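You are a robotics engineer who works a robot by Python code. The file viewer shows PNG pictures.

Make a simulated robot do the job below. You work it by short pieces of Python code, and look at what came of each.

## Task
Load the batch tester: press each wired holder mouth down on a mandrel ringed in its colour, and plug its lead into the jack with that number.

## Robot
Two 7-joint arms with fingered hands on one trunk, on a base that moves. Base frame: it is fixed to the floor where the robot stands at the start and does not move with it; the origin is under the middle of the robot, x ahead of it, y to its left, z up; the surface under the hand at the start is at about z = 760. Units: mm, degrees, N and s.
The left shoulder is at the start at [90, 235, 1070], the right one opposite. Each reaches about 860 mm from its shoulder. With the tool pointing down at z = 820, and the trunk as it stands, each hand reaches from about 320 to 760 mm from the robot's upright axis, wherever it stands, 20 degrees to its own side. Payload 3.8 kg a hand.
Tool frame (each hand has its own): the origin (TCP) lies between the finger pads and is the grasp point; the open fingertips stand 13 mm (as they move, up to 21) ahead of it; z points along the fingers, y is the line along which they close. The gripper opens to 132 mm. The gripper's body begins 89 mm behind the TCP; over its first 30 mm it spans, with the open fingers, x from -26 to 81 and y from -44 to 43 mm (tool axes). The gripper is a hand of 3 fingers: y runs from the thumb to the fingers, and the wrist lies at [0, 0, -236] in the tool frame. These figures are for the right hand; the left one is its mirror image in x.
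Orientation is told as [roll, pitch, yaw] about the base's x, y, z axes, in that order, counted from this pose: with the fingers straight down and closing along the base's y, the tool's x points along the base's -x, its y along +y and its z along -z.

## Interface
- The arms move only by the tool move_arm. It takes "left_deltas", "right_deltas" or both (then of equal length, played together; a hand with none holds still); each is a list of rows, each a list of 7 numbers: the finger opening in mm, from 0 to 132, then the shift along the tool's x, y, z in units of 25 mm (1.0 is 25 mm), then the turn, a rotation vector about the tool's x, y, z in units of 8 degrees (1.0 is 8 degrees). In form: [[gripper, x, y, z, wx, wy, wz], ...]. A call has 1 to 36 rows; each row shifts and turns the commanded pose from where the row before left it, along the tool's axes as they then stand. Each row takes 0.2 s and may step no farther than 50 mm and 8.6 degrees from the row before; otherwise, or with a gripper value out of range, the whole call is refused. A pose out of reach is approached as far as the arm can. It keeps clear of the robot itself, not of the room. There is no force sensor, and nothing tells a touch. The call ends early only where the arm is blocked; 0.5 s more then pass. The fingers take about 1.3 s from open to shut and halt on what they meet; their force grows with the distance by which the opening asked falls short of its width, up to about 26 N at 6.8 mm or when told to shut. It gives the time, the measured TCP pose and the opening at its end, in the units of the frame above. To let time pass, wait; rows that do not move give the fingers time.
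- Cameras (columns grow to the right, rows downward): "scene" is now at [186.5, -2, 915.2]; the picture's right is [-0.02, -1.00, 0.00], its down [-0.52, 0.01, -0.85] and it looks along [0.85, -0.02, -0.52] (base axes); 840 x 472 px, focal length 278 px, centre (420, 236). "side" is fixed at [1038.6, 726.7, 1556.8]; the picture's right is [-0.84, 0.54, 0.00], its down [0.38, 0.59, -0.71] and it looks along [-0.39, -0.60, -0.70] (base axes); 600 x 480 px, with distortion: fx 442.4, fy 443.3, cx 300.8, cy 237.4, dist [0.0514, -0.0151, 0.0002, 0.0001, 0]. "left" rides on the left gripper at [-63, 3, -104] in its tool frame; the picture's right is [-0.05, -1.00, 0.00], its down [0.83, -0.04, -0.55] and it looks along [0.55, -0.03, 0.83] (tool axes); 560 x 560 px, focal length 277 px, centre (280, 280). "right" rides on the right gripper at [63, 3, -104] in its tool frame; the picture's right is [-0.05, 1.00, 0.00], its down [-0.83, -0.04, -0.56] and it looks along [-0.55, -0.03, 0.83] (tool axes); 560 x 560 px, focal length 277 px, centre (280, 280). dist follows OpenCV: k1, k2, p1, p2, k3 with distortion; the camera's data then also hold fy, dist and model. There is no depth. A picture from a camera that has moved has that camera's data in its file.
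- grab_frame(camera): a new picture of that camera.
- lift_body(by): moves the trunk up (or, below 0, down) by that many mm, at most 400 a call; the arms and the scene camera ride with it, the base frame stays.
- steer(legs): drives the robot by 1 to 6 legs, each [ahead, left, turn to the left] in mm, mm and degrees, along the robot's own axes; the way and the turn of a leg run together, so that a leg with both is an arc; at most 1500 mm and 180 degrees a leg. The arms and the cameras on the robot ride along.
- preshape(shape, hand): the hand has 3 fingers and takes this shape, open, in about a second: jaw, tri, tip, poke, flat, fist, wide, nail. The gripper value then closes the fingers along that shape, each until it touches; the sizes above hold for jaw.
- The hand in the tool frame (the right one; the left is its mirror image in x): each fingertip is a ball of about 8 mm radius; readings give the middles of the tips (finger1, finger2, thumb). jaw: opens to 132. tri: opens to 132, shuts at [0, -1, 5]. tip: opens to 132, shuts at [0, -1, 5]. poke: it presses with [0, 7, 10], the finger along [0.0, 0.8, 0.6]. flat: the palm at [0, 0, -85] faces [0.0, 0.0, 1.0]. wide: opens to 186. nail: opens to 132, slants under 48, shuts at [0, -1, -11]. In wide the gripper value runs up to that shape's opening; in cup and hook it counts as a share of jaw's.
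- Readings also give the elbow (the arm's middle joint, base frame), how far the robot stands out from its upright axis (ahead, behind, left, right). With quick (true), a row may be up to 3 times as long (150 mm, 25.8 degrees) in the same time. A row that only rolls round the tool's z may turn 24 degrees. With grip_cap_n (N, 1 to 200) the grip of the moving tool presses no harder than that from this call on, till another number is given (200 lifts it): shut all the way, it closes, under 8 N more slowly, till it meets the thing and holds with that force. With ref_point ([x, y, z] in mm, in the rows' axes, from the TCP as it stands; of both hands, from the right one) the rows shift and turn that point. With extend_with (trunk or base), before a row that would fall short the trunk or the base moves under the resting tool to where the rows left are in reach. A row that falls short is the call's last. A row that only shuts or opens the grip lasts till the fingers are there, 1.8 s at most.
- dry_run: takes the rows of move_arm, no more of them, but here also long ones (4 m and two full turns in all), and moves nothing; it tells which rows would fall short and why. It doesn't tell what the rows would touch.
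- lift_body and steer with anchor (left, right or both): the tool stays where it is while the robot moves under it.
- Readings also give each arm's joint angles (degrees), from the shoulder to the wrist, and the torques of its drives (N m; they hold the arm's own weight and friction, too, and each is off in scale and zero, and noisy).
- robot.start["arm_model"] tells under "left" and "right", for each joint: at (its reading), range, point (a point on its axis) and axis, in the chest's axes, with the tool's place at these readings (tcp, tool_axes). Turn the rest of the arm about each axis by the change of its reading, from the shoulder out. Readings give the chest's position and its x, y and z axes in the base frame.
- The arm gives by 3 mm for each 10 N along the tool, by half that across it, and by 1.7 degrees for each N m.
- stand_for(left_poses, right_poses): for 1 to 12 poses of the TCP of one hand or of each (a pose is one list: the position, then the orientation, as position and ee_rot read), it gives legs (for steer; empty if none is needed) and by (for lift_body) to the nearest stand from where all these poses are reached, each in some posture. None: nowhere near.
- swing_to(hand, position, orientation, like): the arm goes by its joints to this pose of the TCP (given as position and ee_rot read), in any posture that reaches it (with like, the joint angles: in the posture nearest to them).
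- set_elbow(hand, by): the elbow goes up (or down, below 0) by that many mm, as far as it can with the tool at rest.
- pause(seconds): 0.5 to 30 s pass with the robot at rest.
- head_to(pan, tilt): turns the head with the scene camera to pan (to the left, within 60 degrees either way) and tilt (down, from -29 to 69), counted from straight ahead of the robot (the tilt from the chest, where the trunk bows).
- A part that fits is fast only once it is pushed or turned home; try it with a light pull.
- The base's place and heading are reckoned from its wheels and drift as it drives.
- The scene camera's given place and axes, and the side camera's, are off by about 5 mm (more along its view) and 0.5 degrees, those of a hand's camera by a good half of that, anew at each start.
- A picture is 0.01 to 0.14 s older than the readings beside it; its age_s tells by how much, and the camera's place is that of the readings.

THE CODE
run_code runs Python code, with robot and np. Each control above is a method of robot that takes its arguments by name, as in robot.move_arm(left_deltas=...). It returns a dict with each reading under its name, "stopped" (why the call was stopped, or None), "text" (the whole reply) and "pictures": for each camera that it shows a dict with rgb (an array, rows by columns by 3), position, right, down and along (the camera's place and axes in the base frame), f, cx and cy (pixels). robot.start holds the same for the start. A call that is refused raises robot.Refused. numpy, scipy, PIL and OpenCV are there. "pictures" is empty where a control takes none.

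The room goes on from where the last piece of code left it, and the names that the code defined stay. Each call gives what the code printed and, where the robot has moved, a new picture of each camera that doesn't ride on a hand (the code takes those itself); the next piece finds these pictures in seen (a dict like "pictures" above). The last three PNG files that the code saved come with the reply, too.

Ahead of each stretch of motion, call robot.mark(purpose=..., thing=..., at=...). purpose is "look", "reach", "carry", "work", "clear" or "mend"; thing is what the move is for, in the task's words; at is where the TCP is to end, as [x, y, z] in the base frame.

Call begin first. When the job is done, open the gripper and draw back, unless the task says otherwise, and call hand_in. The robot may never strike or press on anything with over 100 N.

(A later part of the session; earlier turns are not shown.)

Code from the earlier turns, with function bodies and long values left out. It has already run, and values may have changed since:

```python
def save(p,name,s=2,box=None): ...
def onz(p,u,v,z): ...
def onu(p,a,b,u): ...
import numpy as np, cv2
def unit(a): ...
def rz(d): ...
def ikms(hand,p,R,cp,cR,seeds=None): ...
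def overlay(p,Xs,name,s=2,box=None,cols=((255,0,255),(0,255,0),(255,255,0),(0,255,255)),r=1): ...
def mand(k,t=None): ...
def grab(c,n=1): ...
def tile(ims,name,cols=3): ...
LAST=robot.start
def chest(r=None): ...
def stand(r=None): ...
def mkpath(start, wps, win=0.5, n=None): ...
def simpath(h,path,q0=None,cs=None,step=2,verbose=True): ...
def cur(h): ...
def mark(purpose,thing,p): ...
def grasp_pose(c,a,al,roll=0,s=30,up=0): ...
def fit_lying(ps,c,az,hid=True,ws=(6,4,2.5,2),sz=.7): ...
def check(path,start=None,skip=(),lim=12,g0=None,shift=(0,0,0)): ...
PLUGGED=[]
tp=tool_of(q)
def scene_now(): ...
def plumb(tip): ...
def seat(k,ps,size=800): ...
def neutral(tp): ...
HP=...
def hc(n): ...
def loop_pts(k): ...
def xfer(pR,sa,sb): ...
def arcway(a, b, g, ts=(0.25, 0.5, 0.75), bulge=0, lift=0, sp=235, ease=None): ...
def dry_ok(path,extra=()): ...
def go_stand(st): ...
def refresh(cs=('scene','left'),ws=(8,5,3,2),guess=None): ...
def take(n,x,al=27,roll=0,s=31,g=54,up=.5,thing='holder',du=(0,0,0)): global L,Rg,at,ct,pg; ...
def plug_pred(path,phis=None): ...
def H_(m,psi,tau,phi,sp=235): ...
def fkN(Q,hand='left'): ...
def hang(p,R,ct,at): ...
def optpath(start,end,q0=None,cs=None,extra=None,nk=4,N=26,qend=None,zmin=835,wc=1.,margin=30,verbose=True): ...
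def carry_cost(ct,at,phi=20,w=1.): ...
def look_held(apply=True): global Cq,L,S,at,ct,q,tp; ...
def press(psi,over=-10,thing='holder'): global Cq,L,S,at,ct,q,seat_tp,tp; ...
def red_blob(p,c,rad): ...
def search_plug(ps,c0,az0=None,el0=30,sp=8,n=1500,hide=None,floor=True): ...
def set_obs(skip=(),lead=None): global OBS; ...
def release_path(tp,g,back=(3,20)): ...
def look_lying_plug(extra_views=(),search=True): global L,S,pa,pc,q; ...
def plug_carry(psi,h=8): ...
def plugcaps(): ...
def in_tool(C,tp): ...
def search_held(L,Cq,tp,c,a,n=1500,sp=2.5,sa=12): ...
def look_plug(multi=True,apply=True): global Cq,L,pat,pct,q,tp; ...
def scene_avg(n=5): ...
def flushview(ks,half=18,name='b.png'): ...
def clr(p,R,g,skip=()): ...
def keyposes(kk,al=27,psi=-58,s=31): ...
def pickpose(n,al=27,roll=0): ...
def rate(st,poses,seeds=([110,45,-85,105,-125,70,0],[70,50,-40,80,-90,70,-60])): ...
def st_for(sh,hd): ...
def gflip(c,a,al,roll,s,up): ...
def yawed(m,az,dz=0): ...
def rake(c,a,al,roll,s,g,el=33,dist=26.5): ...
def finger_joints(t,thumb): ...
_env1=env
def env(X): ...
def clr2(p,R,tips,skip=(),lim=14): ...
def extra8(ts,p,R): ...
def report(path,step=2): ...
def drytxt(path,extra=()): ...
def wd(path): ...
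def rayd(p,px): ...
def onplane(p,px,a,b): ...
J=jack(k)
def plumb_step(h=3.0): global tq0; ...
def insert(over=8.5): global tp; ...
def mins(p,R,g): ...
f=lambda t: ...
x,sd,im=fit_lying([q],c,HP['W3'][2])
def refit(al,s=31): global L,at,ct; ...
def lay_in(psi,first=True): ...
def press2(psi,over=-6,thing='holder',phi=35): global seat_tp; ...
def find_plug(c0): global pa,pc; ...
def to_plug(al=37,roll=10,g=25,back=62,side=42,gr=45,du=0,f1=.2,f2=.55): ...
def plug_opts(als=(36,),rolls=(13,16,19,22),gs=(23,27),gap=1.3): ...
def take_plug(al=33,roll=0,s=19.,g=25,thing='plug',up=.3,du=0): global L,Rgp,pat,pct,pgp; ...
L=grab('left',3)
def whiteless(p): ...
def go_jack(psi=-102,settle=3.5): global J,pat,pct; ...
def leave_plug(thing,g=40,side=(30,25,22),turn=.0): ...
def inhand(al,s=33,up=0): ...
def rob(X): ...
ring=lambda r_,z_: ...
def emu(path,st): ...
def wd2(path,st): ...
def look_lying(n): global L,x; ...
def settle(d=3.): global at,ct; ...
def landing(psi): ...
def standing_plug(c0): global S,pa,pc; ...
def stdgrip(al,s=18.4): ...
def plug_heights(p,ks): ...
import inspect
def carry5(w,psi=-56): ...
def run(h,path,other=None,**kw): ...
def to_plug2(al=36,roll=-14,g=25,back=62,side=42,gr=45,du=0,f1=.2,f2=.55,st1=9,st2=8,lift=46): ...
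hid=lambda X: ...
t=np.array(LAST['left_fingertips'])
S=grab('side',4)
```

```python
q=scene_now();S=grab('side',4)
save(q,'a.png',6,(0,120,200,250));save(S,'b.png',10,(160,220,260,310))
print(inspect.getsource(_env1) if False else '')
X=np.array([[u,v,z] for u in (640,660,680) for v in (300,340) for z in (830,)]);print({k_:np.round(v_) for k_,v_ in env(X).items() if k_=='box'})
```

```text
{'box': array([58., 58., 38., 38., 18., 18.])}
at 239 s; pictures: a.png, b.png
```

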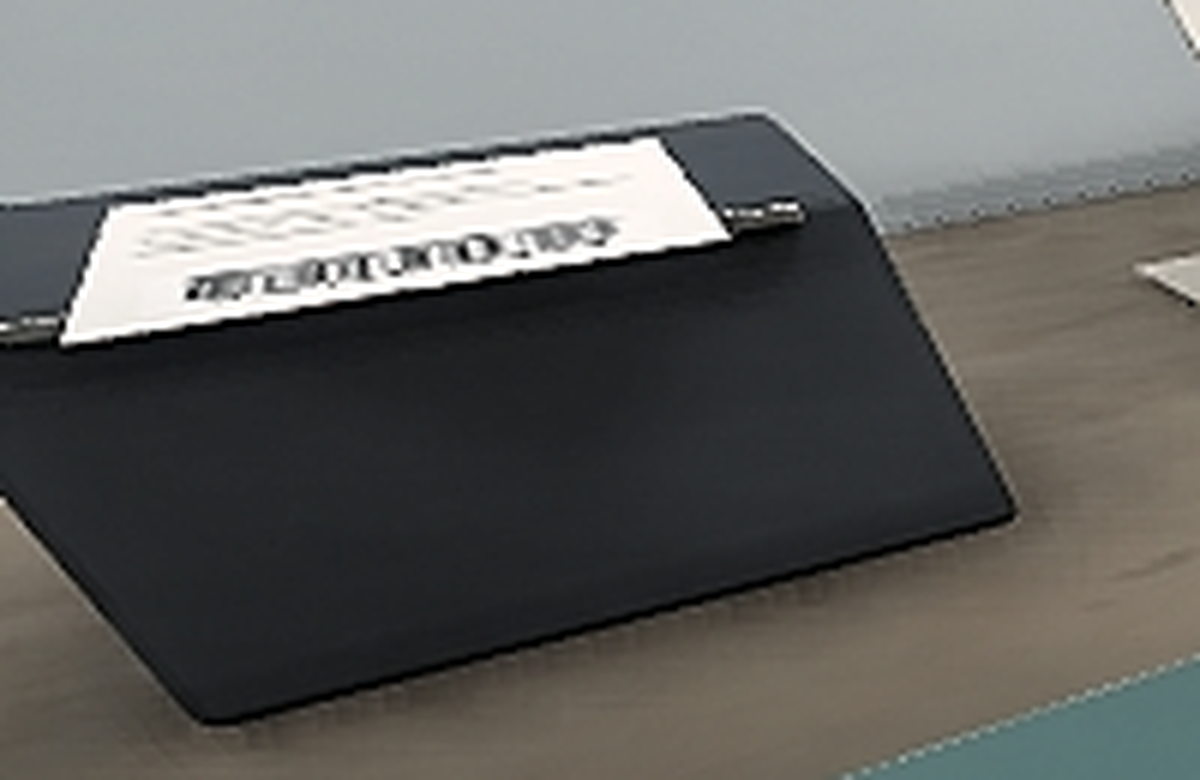

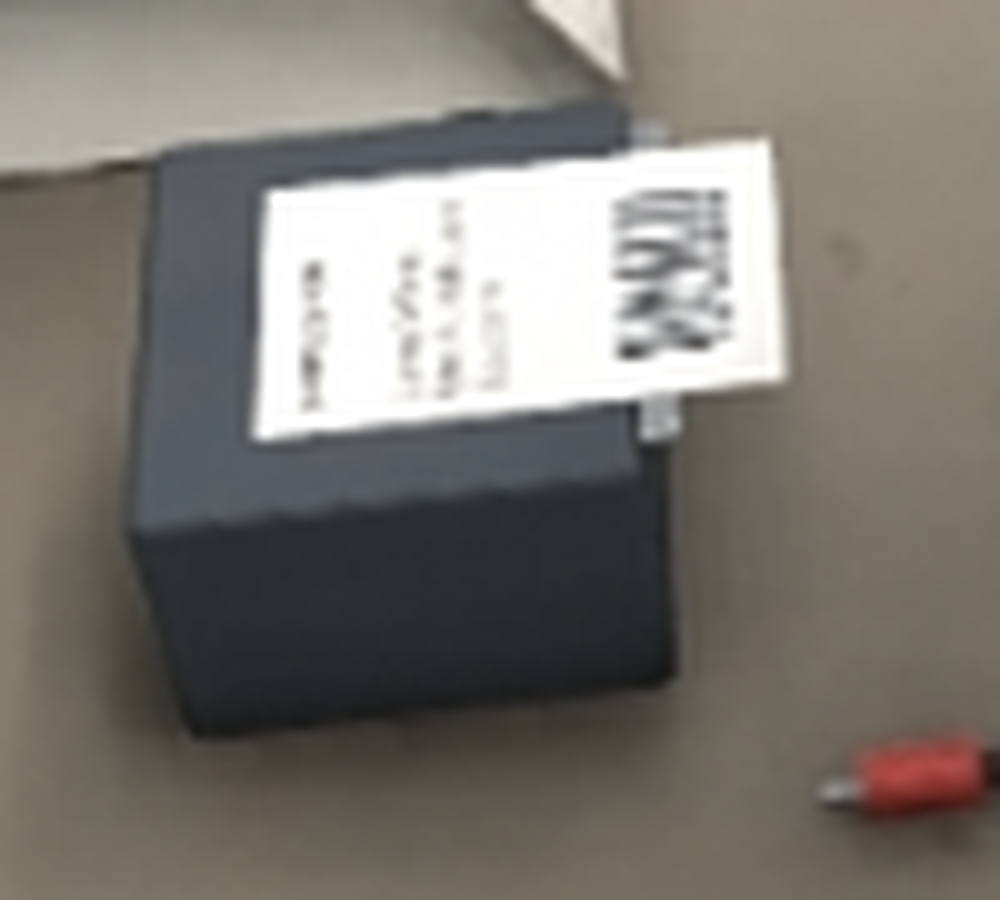

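```python
def tri2(obs):
    A=np.zeros((3,3));b=np.zeros(3)
    for p,px in obs:
        o=p['position'];d=unit(onz(p,px[0],px[1],700.)-o);P=np.eye(3)-np.outer(d,d);A+=P;b+=P@o
    X=np.linalg.solve(A,b);return X,[float(np.linalg.norm(np.cross(X-p['position'],unit(onz(p,px[0],px[1],700.)-p['position'])))) for p,px in obs]
for a_,b_ in [((60,347),(788,380)),((730,238),(770,138)),((110,210),(254,440)),((658,138),(265,190)),((205,725),(678,682))]:
    print(tri2([(q,(a_[0]/6-.5,120+a_[1]/6-.5)),(S,(160+b_[0]/10-.5,220+b_[1]/10-.5))]))
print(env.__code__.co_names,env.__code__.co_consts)
```

```text
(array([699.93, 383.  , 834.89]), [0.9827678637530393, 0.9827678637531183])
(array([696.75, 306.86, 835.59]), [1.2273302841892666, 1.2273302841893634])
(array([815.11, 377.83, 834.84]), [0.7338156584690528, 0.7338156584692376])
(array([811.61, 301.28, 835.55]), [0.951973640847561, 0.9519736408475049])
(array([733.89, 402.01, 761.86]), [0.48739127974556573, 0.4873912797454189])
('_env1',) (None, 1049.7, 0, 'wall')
at 239 s; pictures: none, as the robot has not moved
```

```python
r=leave_plug('plug of holder 5',g=44,side=(28,18,24))
q5=scene_now();ims=plug_heights(q5,(5,));
stC=st_for((355,710),-50)
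mark('reach','brown holder for mandrel 4',pickpose('B3',27)[1][0]);go_stand(stC)
ims2=refresh(cs=('scene','left'));tile(ims,'b.png');print(cur('left'))
```

```text
hand clearance {'tester': (3.9, 0, [12, 21, 5]), 'loop5': (0.8, 2, [-12, 21, 5]), 'plug5': (4.1, 0, [12, 21, 5])}
[382, 368, 384]
9 rows: every row is in reach
t 242.6 stopped None | tcp [510.08 150.68 895.09] z [-0.14 -0.44 -0.88] grip 44.2 q [135.4, 72.5, -106.2, 122.1, -85.7, 42.7, -78.8] elb [ 667.  510. 1203.]
   off cmd [-2.77 -0.51  0.93] 0.79 deg
5 [-0.07 -0.09 -0.35  0.1  -0.19] [0.26 0.27 0.33 1.41 1.46]
leg [-91.3  72.3  -0.1]
{} stopped in leg 1: the robot was blocked (the scanner: something stands in the base's way); the commanded pose is now the measured one [131.77 586.98 -50.05]
drift [ 0.56 -1.02 -0.02] [0.12 0.06 0.04]
scene n 390 d [-1.28  0.09  1.1   0.03  0.11 -0.  ] med 0.24
left n 322 d [-2.26  1.09  0.46  0.33  0.64  0.1 ] med 0.46
stand [133.24 586.48 -50.12] ({'table': 47, 'tester': 153}, 'knee u', 362, 'shoulder', array([ 357.,  698., 1058.]))
(array([507.98, 255.94, 895.3 ]), array([[ 0.41,  0.9 , -0.14],
       [ 0.79, -0.42, -0.45],
       [-0.46,  0.07, -0.88]]))
at 248 s; pictures: scene, side, b.png
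```

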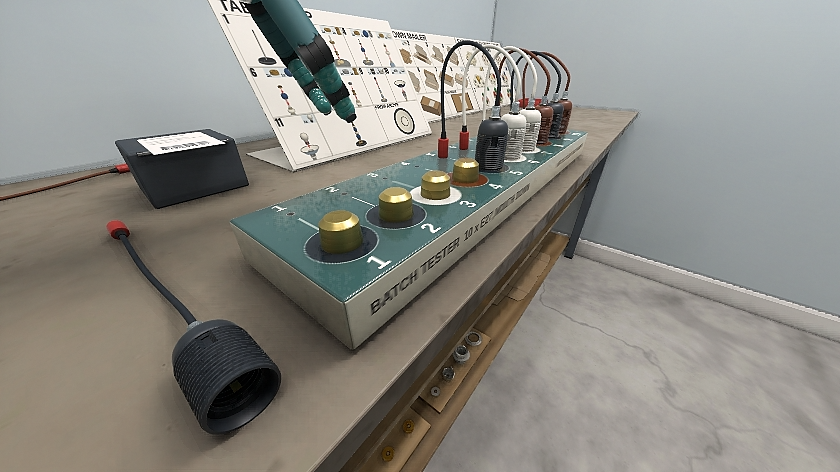

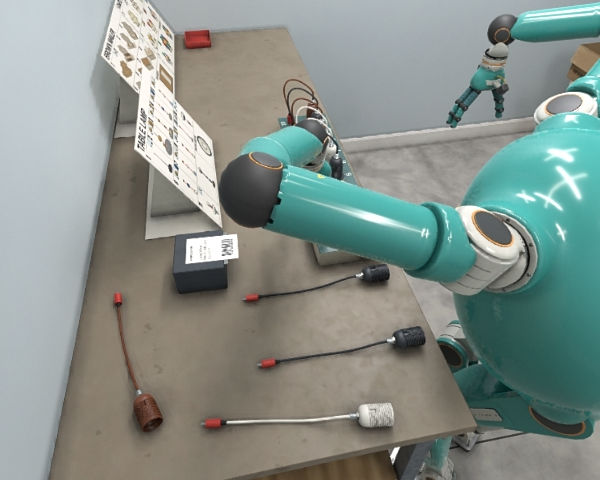

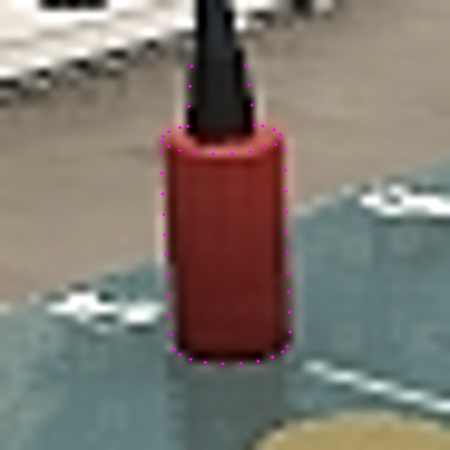

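```python
S=grab('side',4);im=S['rgb'][330:480,370:600];im=np.clip((im/255.)**.7*255,0,255).astype(np.uint8)
from PIL import Image
Image.fromarray(cv2.resize(im,None,fx=7,fy=7,interpolation=cv2.INTER_CUBIC)).save('a.png')
Rr=grab('right',2);save(Rr,'b.png',2)
print(LAST['text'][-900:]);print(Rr['position'],Rr['along'])
```

```text
42.8, -78.6]
left_joint torques: [11.81, 2.18, 6.44, -1.29, -0.13, -0.38, -0.07]
left_elbow: [844.9, 330.3, 1203.7]
right_position: [-3.9, 25.1, 898.2]
right_ee_rot: [0.0, 0.0, -106.1]
right_gripper_width: 131.8
right_shape: jaw
right_fingertips: [[12.0, 74.1, 5.1], [-11.8, 73.7, 4.2], [0.5, -75.4, 3.8]]
right_joint angles: [95.5, 129.3, -76.1, 123.7, 108.4, -76.5, -37.9]
right_joint torques: [2.24, 5.6, 4.96, -0.05, 0.19, -0.06, -0.15]
right_elbow: [-153.7, 277.3, 1195.0]
trunk travel left (down, up): [-372.0, 110.0]
robot x, y, heading: [339.5, 492.4, -70.9]
stands out: [550.0, 280.0, 503.0, 604.0]
chest position: [351.1, 451.8, 1070.5]
chest axes: [[0.2894, -0.8418, -0.4556], [0.9457, 0.3251, 0.0], [0.1481, -0.4309, 0.8902]]
head pan, tilt: [-1.2, 31.4]
stopped in leg 1: the robot was blocked (the scanner: something stands in the base's way); the commanded pose is now the measured one
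[ -26.74   87.54 1001.15] [ 0.02 -0.55 -0.83]
at 248 s; pictures: a.png, b.png
```

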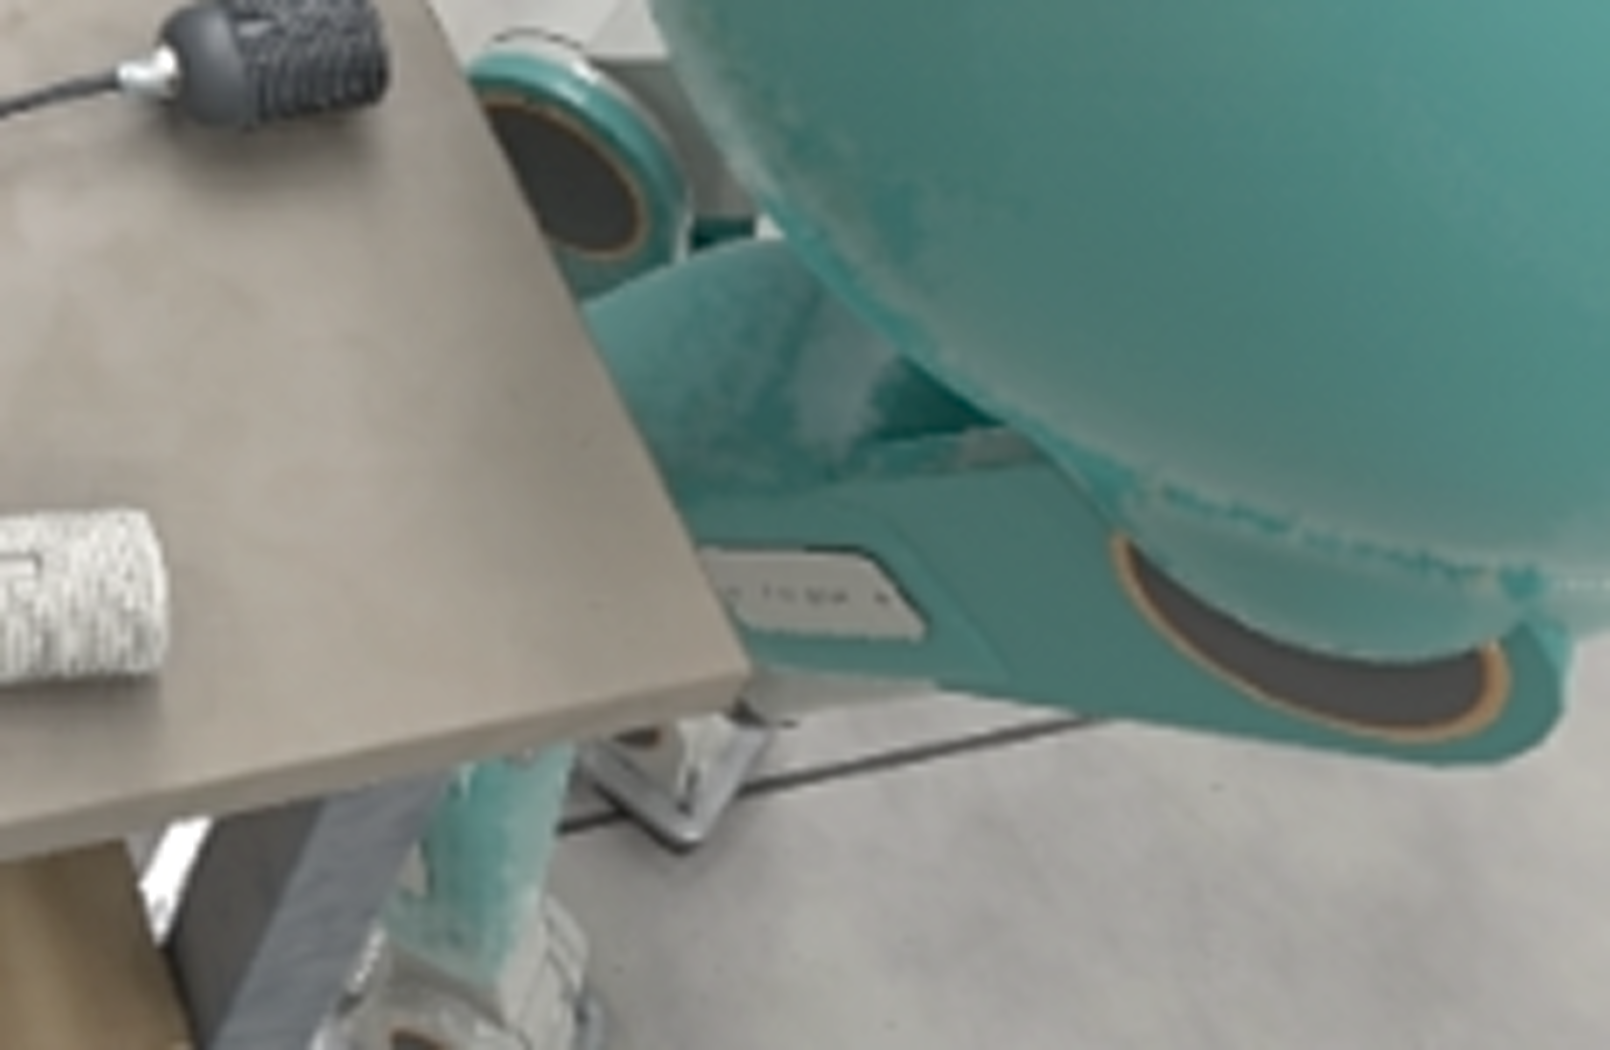

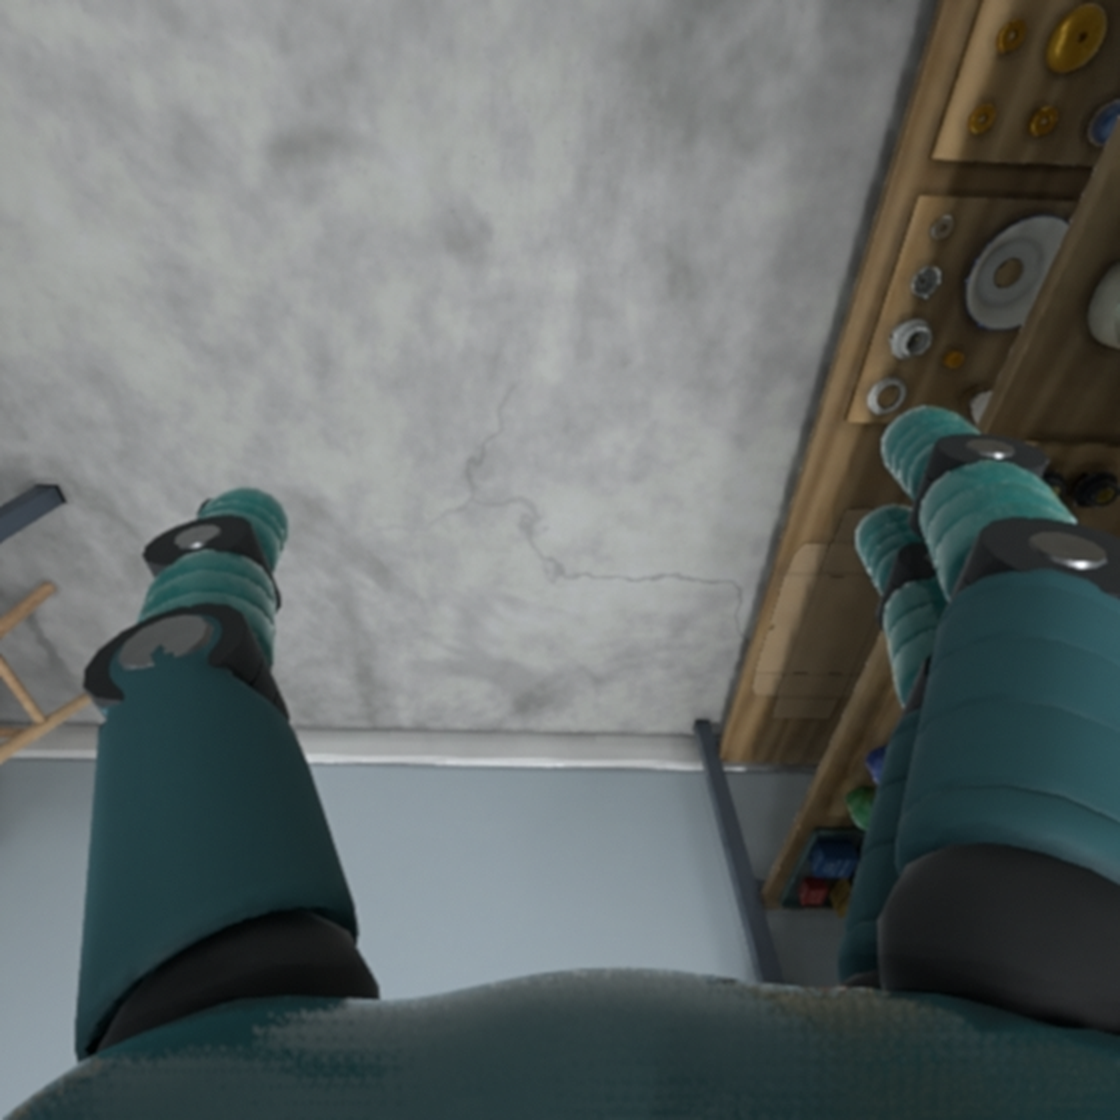

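```python
st=stand();Rb=rz(st[2])
def inrob(X): return np.round(Rb.T@(X-np.array([st[0],st[1],0])))
P=lambda a,b:(370+a/7-.5,330+b/7-.5)
for nm,px,z in [('heel R',(690,848),0),('heel R2',(775,740),0),('foot R',(570,745),0),('L heel',(605,1040),0),('L shin',(572,745),300),('L shin lo',(500,990),150)]:
    X=onz(S,*P(*px),z);print(nm,np.round(X),inrob(X))
for px in [(320,800),(445,775),(225,1050),(310,1040),(210,820),(180,950)]:
    print(px,[np.round(onu(S,*P(*px),u)) for u in (370,415)])
rate(stand(),keyposes(4,29,-58)+keyposes(3,38,-54)+[pickpose('B3',27),pickpose('B3',31),pickpose('W1',36)])
for sh,hd in [((310,830),-60),((310,828),-55),((295,830),-55)]:
    st=st_for(sh,hd)
    rate(st,keyposes(3,33,-58)+keyposes(1,36,-58)+[pickpose('W1',31),pickpose('K1',31),pickpose('K2',35)])
```

```text
heel R [ 37. 613.   0.] [-83. -57.   0.]
heel R2 [-27. 575.  -0.] [ -94. -130.   -0.]
foot R [ 72. 559.   0.] [-18. -65.   0.]
L heel [113. 683.   0.] [-87.  46.   0.]
L shin [191. 656. 300.] [-16.  89. 300.]
L shin lo [204. 694. 150.] [-37. 123. 150.]
(320, 800) [array([ 370., 1185., 1567.]), array([ 415., 1161., 1573.])]
(445, 775) [array([ 370., 1186., 1567.]), array([ 415., 1161., 1573.])]
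(225, 1050) [array([ 370., 1185., 1568.]), array([ 415., 1160., 1573.])]
(310, 1040) [array([ 370., 1185., 1567.]), array([ 415., 1160., 1573.])]
(210, 820) [array([ 370., 1185., 1567.]), array([ 415., 1160., 1573.])]
(180, 950) [array([ 370., 1185., 1567.]), array([ 415., 1160., 1573.])]
[133.24 586.48 -50.12] ({'table': 47, 'tester': 153}, 'knee u', 362, 'shoulder', array([ 357.,  698., 1058.]))
     place4 e0 q5:15 mand44 | pg4 e0 q6:17 teste56 | ins4 e0 q4:28 teste60 | place3 e0 q4:14 trunk32 | pg3 e0 q6:18 teste56 | ins3 e0 q4:15 teste60 | B3 e0 q6:15 wall60 | B3 e0 q6:15 wall54 | W1 e0 q4:9 table50
(71, 759, -60) ({'table': 97, 'tester': 316}, 'knee u', 293, 'shoulder', array([ 310.,  830., 1058.]))
     place3 e0 q5:15 mand50 | pg3 e35 q4:9 teste58 | ins3 e0 q5:46 teste60 | place1 e0 q4:12 teste73 | pg1 e0 q6:18 teste56 | ins1 e0 q4:24 teste72 | W1 e0 q4:16 table60 | K1 e0 q4:39 teste46 | K2 e0 q4:11 table52
(78, 736, -55) ({'table': 95, 'tester': 295}, 'knee u', 304, 'shoulder', array([ 310.,  828., 1058.]))
     place3 e0 q5:15 mand50 | pg3 e33 q4:9 teste59 | ins3 e0 q5:44 teste60 | place1 e0 q4:12 teste73 | pg1 e0 q6:17 teste56 | ins1 e0 q4:24 teste72 | W1 e0 q4:16 table60 | K1 e0 q4:38 teste46 | K2 e0 q4:10 table52
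(63, 738, -55) ({'table': 109, 'tester': 305}, 'knee u', 289, 'shoulder', array([ 295.,  830., 1058.]))
     place3 e0 q5:15 mand50 | pg3 e39 q4:9 teste58 | ins3 e0 q5:47 teste60 | place1 e0 q4:12 teste73 | pg1 e0 q6:17 teste56 | ins1 e0 q4:26 teste72 | W1 e0 q4:18 table60 | K1 e0 q4:41 teste46 | K2 e0 q4:13 table52
at 248 s; pictures: none, as the robot has not moved
```

```python
HP['B3']=[883,691,-67];HP['K1']=[367,439,0]
n='B3';al=30;set_obs()
pg,Rg=grasp_pose(*hc(n),al,0,31,.5); pre=(pg-62*Rg[:,2],Rg)
sols=ikms('left',*pre,*chest(),[[110,100,-90,110,-60,70,-40],[130,110,-110,90,-60,70,-90],[120,130,-100,100,-90,70,-60]])
for s_ in sols: print(np.round(s_[0]),s_[1:])
qe=sols[0]
way,Q=optpath(cur('left'),(pre[0]+[-14,-22,18],Rg),qend=qe[0],nk=4,zmin=885,margin=40,via=[0,0,20])
path=mkpath(cur('left'),[(p,R,50,235,42) for p,R in way]+[(*pre,50,120)],win=.55)
print(len(path),wd(path));check(path);simpath('left',path);print(drytxt(path,[(pg,Rg,50)]))
```

```text
[ 112.   76. -119.   39.  -68.   97. -126.] (np.float64(0.002466213108762403), ('wall', 'fore', 47), np.float64(0.07816355780948431))
[ 107.   77. -107.   40.  -75.  100. -125.] (np.float64(0.003561052005414238), ('wall', 'fore', 47), np.float64(0.15073474517284924))
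[ 107.   77. -107.   40.  -75.  100. -125.] (np.float64(0.00348402870019286), ('wall', 'fore', 47), np.float64(0.17729959113252752))
cost 287 end err 0.2
[508. 256. 895.] [-0.1 -0.4 -0.9] [ 135.   73. -106.  122.  -86.   43.  -79.] elb [ 664.  616. 1201.]
[597. 305. 891.] [-0.1 -0.2 -1. ] [ 135.   78. -107.  113.  -74.   59.  -88.] elb [ 669.  643. 1197.]
[685. 366. 892.] [-0.1  0.  -1. ] [ 133.   80. -108.   98.  -67.   76.  -97.] elb [ 672.  657. 1190.]
[766. 439. 895.] [-0.1  0.2 -1. ] [ 131.   81. -111.   82.  -65.   90. -105.] elb [ 676.  662. 1180.]
[838. 522. 890.] [-0.2  0.3 -0.9] [ 127.   80. -117.   64.  -66.   98. -114.] elb [ 680.  657. 1166.]
[894. 610. 855.] [-0.2  0.5 -0.9] [ 117.   77. -121.   45.  -67.   98. -121.] elb [ 687.  646. 1130.]
16 [385, 411, 456, 504, 546, 583, 610, 621]
hand clearance {}
1 [536. 269. 893.] [ 136.   74. -107.  120.  -81.   48.  -82.] e0.0 ('tester', 'hand', 154) [ 665.  625. 1202.]
3 [611. 315. 891.] [ 136.   78. -109.  111.  -72.   61.  -90.] e0.0 ('box', 'hand', 147) [ 668.  646. 1200.]
5 [685. 367. 892.] [ 135.   80. -111.   98.  -66.   75.  -98.] e0.0 ('box', 'hand', 133) [ 671.  656. 1195.]
7 [753. 426. 894.] [ 134.   81. -114.   84.  -64.   87. -104.] e0.0 ('box', 'cam', 130) [ 673.  661. 1188.]
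9 [814. 493. 893.] [ 130.   80. -118.   70.  -65.   95. -111.] e0.0 ('box', 'cam', 115) [ 677.  659. 1177.]
11 [867. 564. 874.] [ 124.   78. -121.   55.  -66.   98. -118.] e0.0 ('wall', 'fore', 91) [ 683.  651. 1153.]
13 [901. 620. 846.] [ 115.   76. -122.   43.  -66.   97. -124.] e0.0 ('wall', 'fore', 55) [ 688.  644. 1123.]
15 [908. 632. 837.] [ 113.   75. -122.   39.  -65.   96. -127.] e0.0 ('wall', 'fore', 47) [ 690.  643. 1113.]
every row is in reach
at 248 s; pictures: scene, side
```

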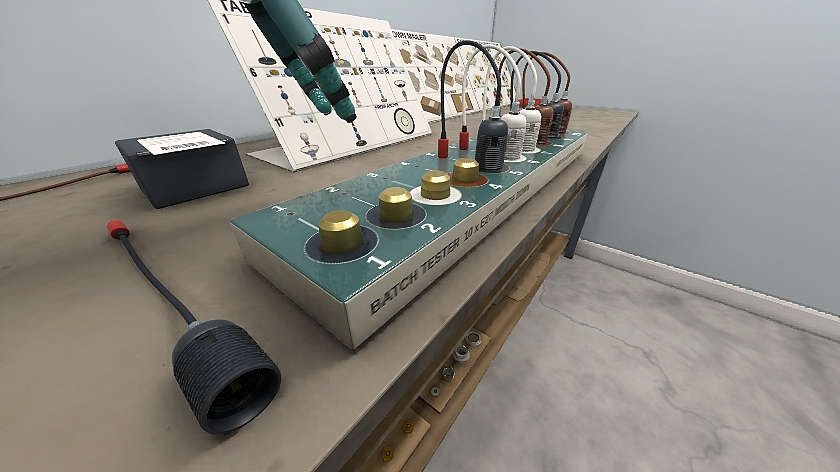

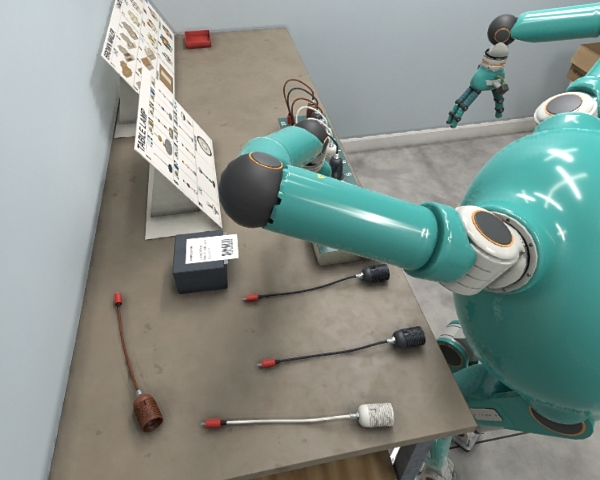

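```python
al=28;pg,Rg=grasp_pose(*hc(n),al,0,31,.5); pre=(pg-58*Rg[:,2],Rg)
qe=ikms('left',*pre,*chest(),[[112,76,-119,39,-68,97,-126]])[0]
way,Q=optpath(cur('left'),(pre[0]+[-14,-22,18],Rg),qend=qe[0],nk=4,zmin=885,margin=40,via=[0,0,20],verbose=False)
path=mkpath(cur('left'),[(p,R,50,235,42) for p,R in way]+[(*pre,50,120)],win=.55);print(wd(path));dry_ok(path,[(pg,Rg,50)])
mark('reach','brown holder for mandrel 4',pg);r=run('left',path)
look_lying(n)
```

```text
[384, 409, 452, 498, 539, 576, 602, 614]
16 rows: every row is in reach
t 251.4 stopped None | tcp [905.81 634.91 833.38] z [-0.19  0.43 -0.88] grip 49.5 q [111.9, 77.8, -119.3, 42.8, -66.6, 94.6, -125.1] elb [ 691.  659. 1119.]
   off cmd [-0.8  -0.45 -1.18] 0.45 deg
[882.54 690.74 778.54 -67.05] [0.28 0.54 0.41 0.18]
at 251 s; pictures: scene, side, a.png
```

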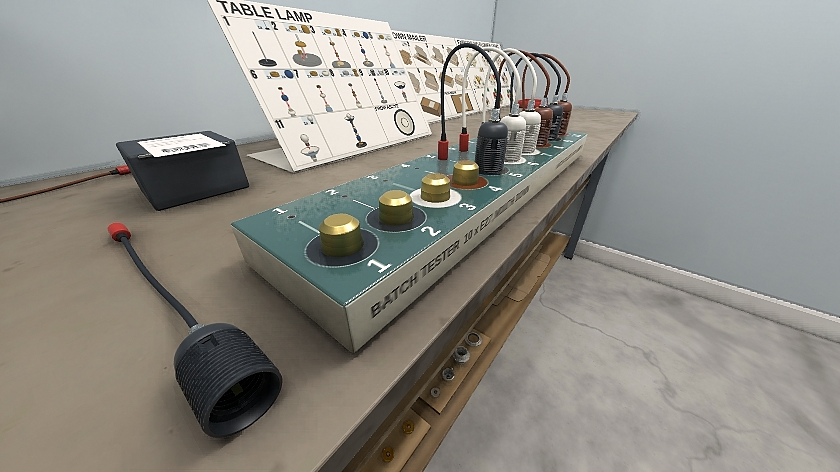

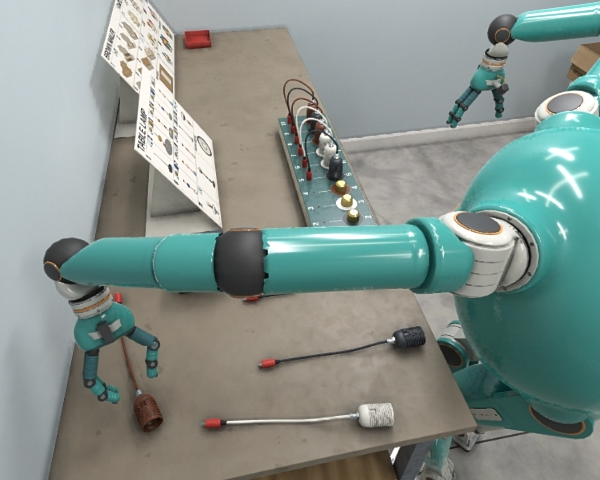

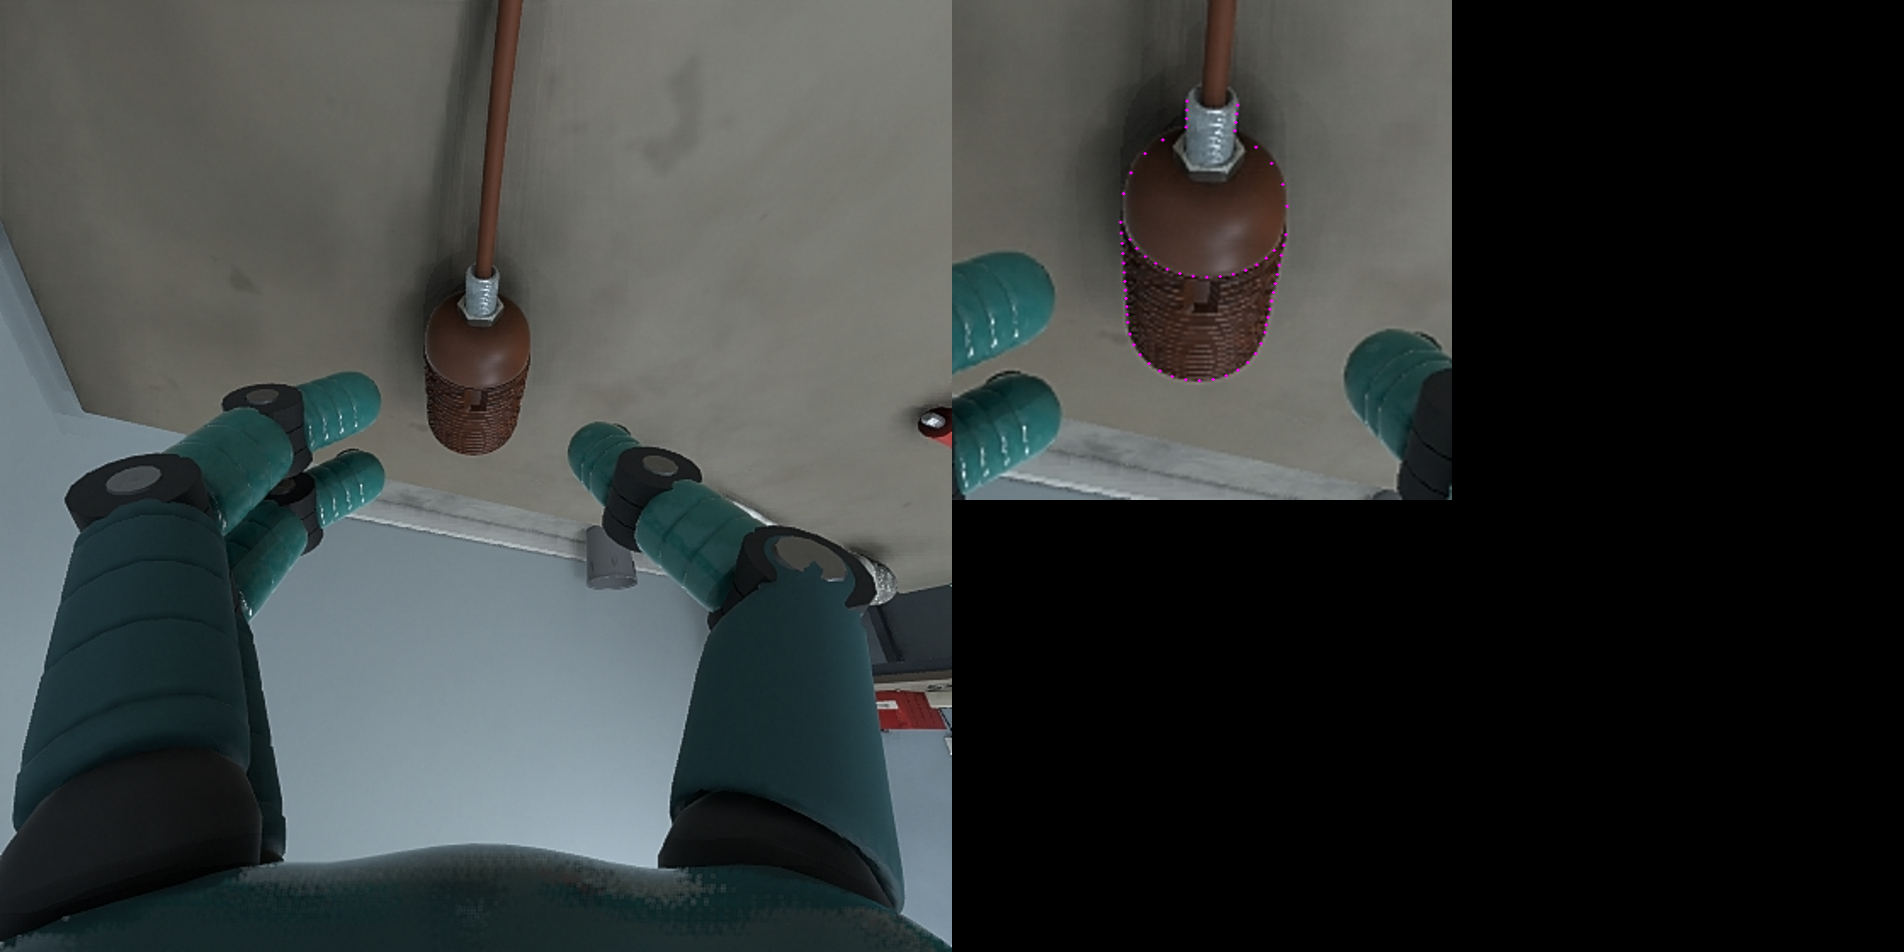

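```python
im=take('B3',x,29,0,31.5,49,up=.3,thing='brown holder for mandrel 4')
tile([overlay(L,[],None,1.3),im],'a.png')
k=4;M=mand(k);set_obs();settle(1.5)
def carry(w,psi=-58,up=(0,0,42)):
    return mkpath(cur('left'),[(pg+up,Rg,0,150)]+w+landing(psi),win=.5)
w=[H_([850,655,905],-62,80,-62),H_([790,610,1005],-50,68,-50),H_([700,520,1062],-30,60,-22),H_([600,405,1070],-16,55,8),H_([515,270,1020],-22,44,20),H_([468,206,930],-35,26,30,200)]
path=carry(w,up=(-6,0,42))
report(path);print(wd(path));check(path);simpath('left',path,step=2);print(drytxt(path))
```

```text
hand clearance {'table': (5.0, 4, [-12, 33, 5])}
7 rows: every row is in reach
t 254.2 stopped None | tcp [892.87 658.03 781.28] z [-0.19  0.44 -0.88] grip 32.5 q [108.3, 81.4, -119.1, 50.6, -67.1, 88.3, -121.6] elb [ 692.  677. 1099.]
   off cmd [-2.84 -1.61 -1.75] 0.34 deg
[[-12.4, 23.4, 5.3], [12.1, 24.4, 4.9], [-0.3, -23.4, 3.0]]
held change [ 0.01  0.35 -0.84  0.8  -0.14] sd [0.47 0.07 0.52 0.25 0.14] -> [27.21  0.27 19.75] [-0.87  0.   -0.5 ] alpha 29.8 mid [1.18 0.35 4.85]
0 [895. 660. 787.] tau 88 az -67 plug [957. 516. 551.] wall 93
2 [886. 653. 838.] tau 86 az -66 plug [950. 510. 605.] wall 100
4 [861. 625. 918.] tau 79 az -61 plug [940. 481. 693.] wall 109
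6 [822. 596. 994.] tau 71 az -53 plug [926. 460. 780.] box 103
8 [ 777.  558. 1044.] tau 65 az -40 plug [913. 445. 838.] box 84
10 [ 728.  511. 1077.] tau 60 az -23 plug [890. 442. 877.] box 75
12 [ 669.  454. 1088.] tau 56 az -6 plug [846. 436. 893.] box 66
14 [ 612.  390. 1084.] tau 53 az 9 plug [788. 417. 894.] box 59
16 [ 562.  319. 1060.] tau 47 az 16 plug [733. 365. 878.] box 41
18 [ 518.  261. 1022.] tau 39 az 21 plug [683. 323. 851.] box 21
20 [483. 222. 968.] tau 27 az 28 plug [630. 296. 813.] box 68
22 [454. 204. 917.] tau 20 az 33 plug [587. 288. 772.] tester 73
24 [433. 193. 881.] tau 15 az 38 plug [554. 284. 742.] tester 40
26 [419. 179. 871.] tau 11 az 36 plug [540. 264. 737.] tester 26
28 [413. 173. 870.] tau 10 az 35 plug [535. 254. 737.] tester 21
[602, 589, 568, 541, 517, 490, 446, 401, 370, 349, 334, 331, 336, 346, 350]
hand clearance {'table': (6.4, 0, [-12, 25, 5])}
1 [892. 659. 806.] [ 112.   83. -119.   53.  -69.   91. -121.] e0.0 ('wall', 'fore', 65) [ 689.  687. 1115.]
3 [875. 640. 878.] [ 124.   91. -117.   62.  -73.   98. -113.] e0.0 ('wall', 'fore', 84) [ 678.  721. 1152.]
5 [843. 611. 957.] [ 141.   98. -117.   73.  -73.  105.  -99.] e0.0 ('wall', 'fore', 124) [ 660.  759. 1180.]
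7 [ 801.  579. 1024.] [ 156.  103. -116.   82.  -71.  110.  -79.] e0.0 ('wall', 'cam', 169) [ 647.  784. 1190.]
9 [ 753.  535. 1062.] [ 157.  104. -108.   90.  -66.  109.  -54.] e0.0 ('trunk', 'upper', 196) [ 644.  790. 1192.]
11 [ 699.  484. 1084.] [ 156.  103. -100.  101.  -62.  102.  -28.] e0.0 ('trunk', 'upper', 195) [ 643.  789. 1196.]
13 [ 640.  423. 1089.] [156. 100. -94. 114. -64.  91.  -1.] e0.0 ('trunk', 'upper', 195) [ 644.  775. 1206.]
15 [ 587.  355. 1073.] [155.  91. -94. 123. -74.  79.  19.] e0.0 ('trunk', 'upper', 191) [ 647.  729. 1230.]
17 [ 538.  286. 1045.] [153.  77. -95. 129. -90.  73.  38.] e0.0 ('trunk', 'fore', 171) [ 640.  651. 1254.]
19 [500. 241. 995.] [ 148.   61.  -98.  133. -112.   76.   53.] e0.0 ('trunk', 'fore', 116) [ 620.  562. 1253.]
21 [468. 211. 942.] [ 144.   45. -104.  133. -129.   83.   61.] e0.0 ('trunk', 'fore', 78) [ 587.  483. 1230.]
23 [442. 198. 895.] [ 140.   35. -110.  131. -140.   87.   62.] e0.0 ('trunk', 'fore', 58) [ 559.  435. 1200.]
25 [426. 186. 874.] [ 138.   30. -113.  129. -145.   87.   61.] e0.0 ('trunk', 'fore', 55) [ 544.  417. 1186.]
27 [414. 174. 870.] [ 139.   29. -114.  127. -146.   84.   57.] e0.0 ('trunk', 'fore', 59) [ 535.  412. 1187.]
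28 [413. 173. 870.] [ 139.   29. -114.  127. -146.   84.   56.] e0.0 ('trunk', 'fore', 59) [ 535.  411. 1188.]
every row is in reach
at 254 s; pictures: scene, side, a.png
```

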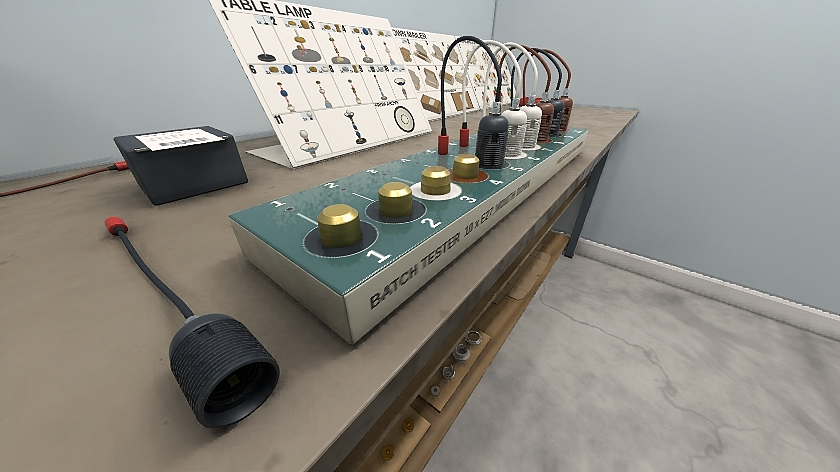

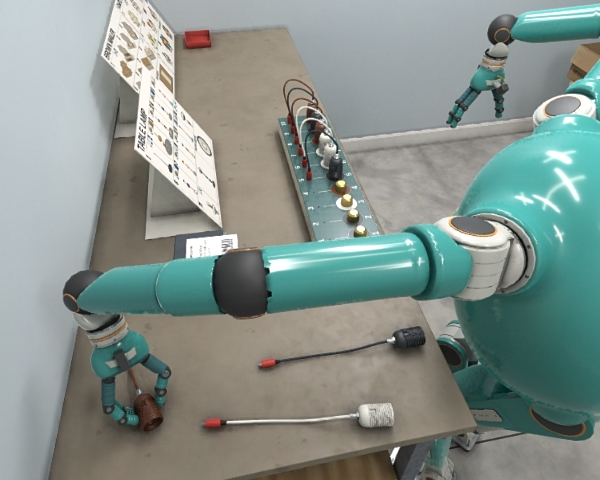

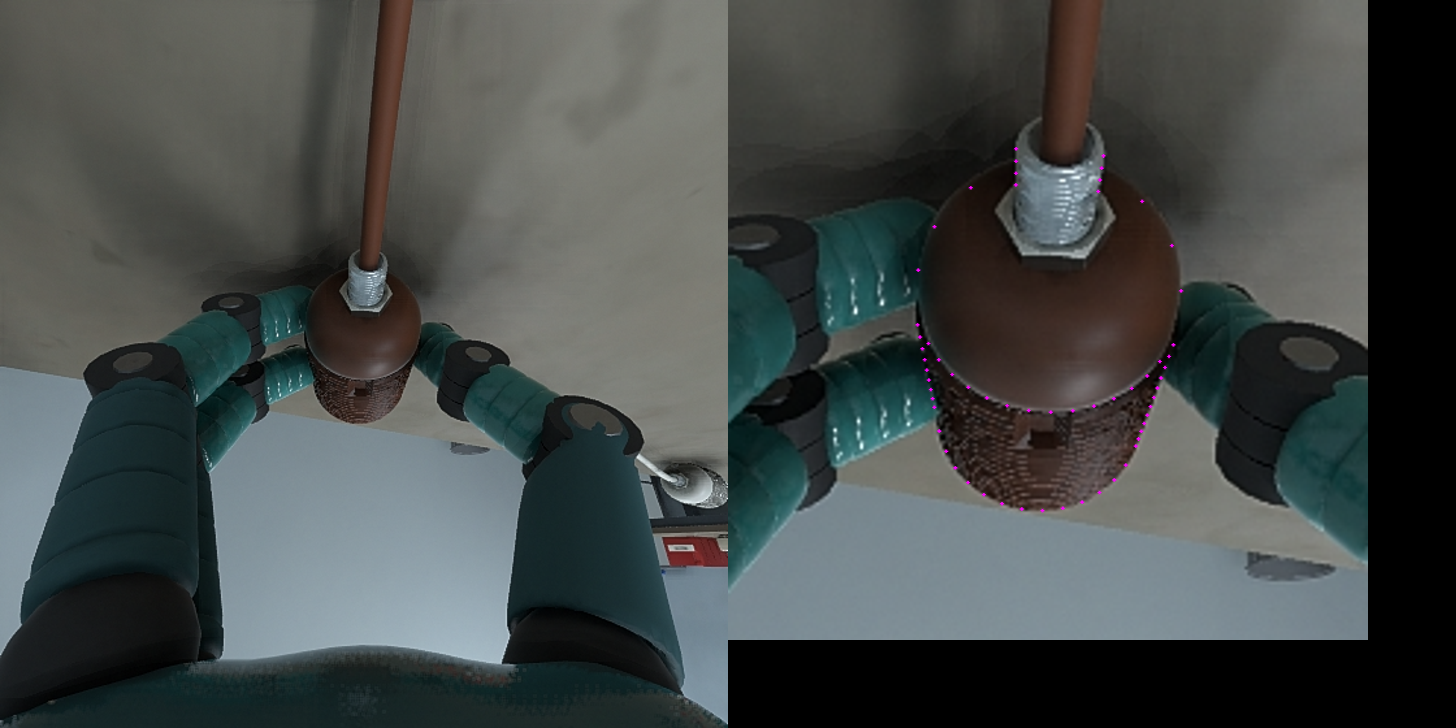

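```python
w=[H_([850,655,905],-53,80,-63),H_([790,610,1000],-35,67,-50),H_([700,520,1058],-18,59,-23),H_([595,405,1068],-12,54,8),H_([508,272,1022],-22,43,20),H_([466,206,930],-35,26,30,200)]
path=carry(w,up=(-6,0,42))
report(path);print(wd(path));simpath('left',path,step=2);print(drytxt(path,[H_(M+[0,0,-7],-58,0,0)[:3]]))
```

```text
0 [895. 660. 787.] tau 88 az -67 plug [957. 516. 552.] wall 93
2 [885. 652. 841.] tau 86 az -66 plug [949. 509. 607.] wall 100
4 [858. 622. 923.] tau 79 az -61 plug [937. 478. 699.] wall 112
6 [816. 591. 999.] tau 69 az -52 plug [924. 457. 787.] box 100
8 [ 766.  547. 1048.] tau 62 az -37 plug [908. 442. 845.] box 79
10 [ 711.  496. 1078.] tau 58 az -19 plug [878. 437. 882.] box 69
12 [ 650.  438. 1087.] tau 54 az -1 plug [827. 433. 895.] box 67
14 [ 592.  372. 1078.] tau 50 az 11 plug [767. 403. 892.] box 55
16 [ 540.  299. 1053.] tau 44 az 18 plug [709. 351. 875.] box 38
18 [ 501.  248. 1004.] tau 34 az 23 plug [660. 312. 840.] box 38
20 [469. 213. 948.] tau 24 az 30 plug [611. 292. 797.] box 87
22 [444. 199. 898.] tau 17 az 36 plug [570. 287. 757.] tester 56
24 [426. 187. 874.] tau 13 az 38 plug [546. 276. 737.] tester 32
26 [414. 174. 870.] tau 10 az 35 plug [536. 256. 737.] tester 22
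[602, 583, 540, 508, 495, 478, 437, 393, 363, 340, 332, 333, 340, 349]
1 [892. 659. 806.] [ 112.   84. -119.   53.  -69.   91. -121.] e0.0 ('wall', 'fore', 66) [ 689.  687. 1116.]
3 [873. 638. 881.] [ 126.   93. -116.   70.  -79.   97. -105.] e0.0 ('wall', 'fore', 107) [ 674.  733. 1157.]
5 [838. 607. 962.] [ 143.  100. -116.   84.  -82.  105.  -85.] e0.0 ('wall', 'cam', 148) [ 656.  769. 1180.]
7 [ 792.  571. 1027.] [ 156.  101. -115.   92.  -79.  111.  -62.] e0.0 ('wall', 'cam', 188) [ 648.  779. 1195.]
9 [ 739.  522. 1066.] [ 158.   99. -108.   96.  -70.  112.  -38.] e0.0 ('trunk', 'upper', 195) [ 646.  768. 1208.]
11 [ 680.  467. 1083.] [157.  98. -99. 105. -64. 104. -14.] e0.0 ('trunk', 'upper', 194) [ 646.  765. 1212.]
13 [ 620.  407. 1086.] [156.  95. -94. 116. -66.  91.   9.] e0.0 ('trunk', 'upper', 193) [ 646.  752. 1220.]
15 [ 566.  335. 1066.] [154.  85. -93. 125. -78.  79.  27.] e0.0 ('trunk', 'upper', 188) [ 645.  699. 1243.]
17 [ 518.  270. 1032.] [151.  70. -94. 131. -97.  75.  45.] e0.0 ('trunk', 'fore', 146) [ 633.  617. 1258.]
19 [484. 227. 975.] [ 146.   54. -100.  133. -119.   80.   57.] e0.0 ('trunk', 'fore', 97) [ 607.  525. 1245.]
21 [456. 205. 921.] [ 141.   41. -106.  132. -134.   86.   61.] e0.0 ('trunk', 'fore', 68) [ 576.  460. 1216.]
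23 [434. 193. 882.] [ 138.   32. -112.  130. -143.   88.   62.] e0.0 ('trunk', 'fore', 55) [ 552.  424. 1189.]
25 [419. 179. 871.] [ 138.   30. -113.  128. -146.   85.   58.] e0.0 ('trunk', 'fore', 57) [ 540.  414. 1185.]
27 [413. 173. 870.] [ 139.   29. -114.  127. -146.   84.   56.] e0.0 ('trunk', 'fore', 59) [ 536.  412. 1186.]
every row is in reach
at 254 s; pictures: scene, side
```

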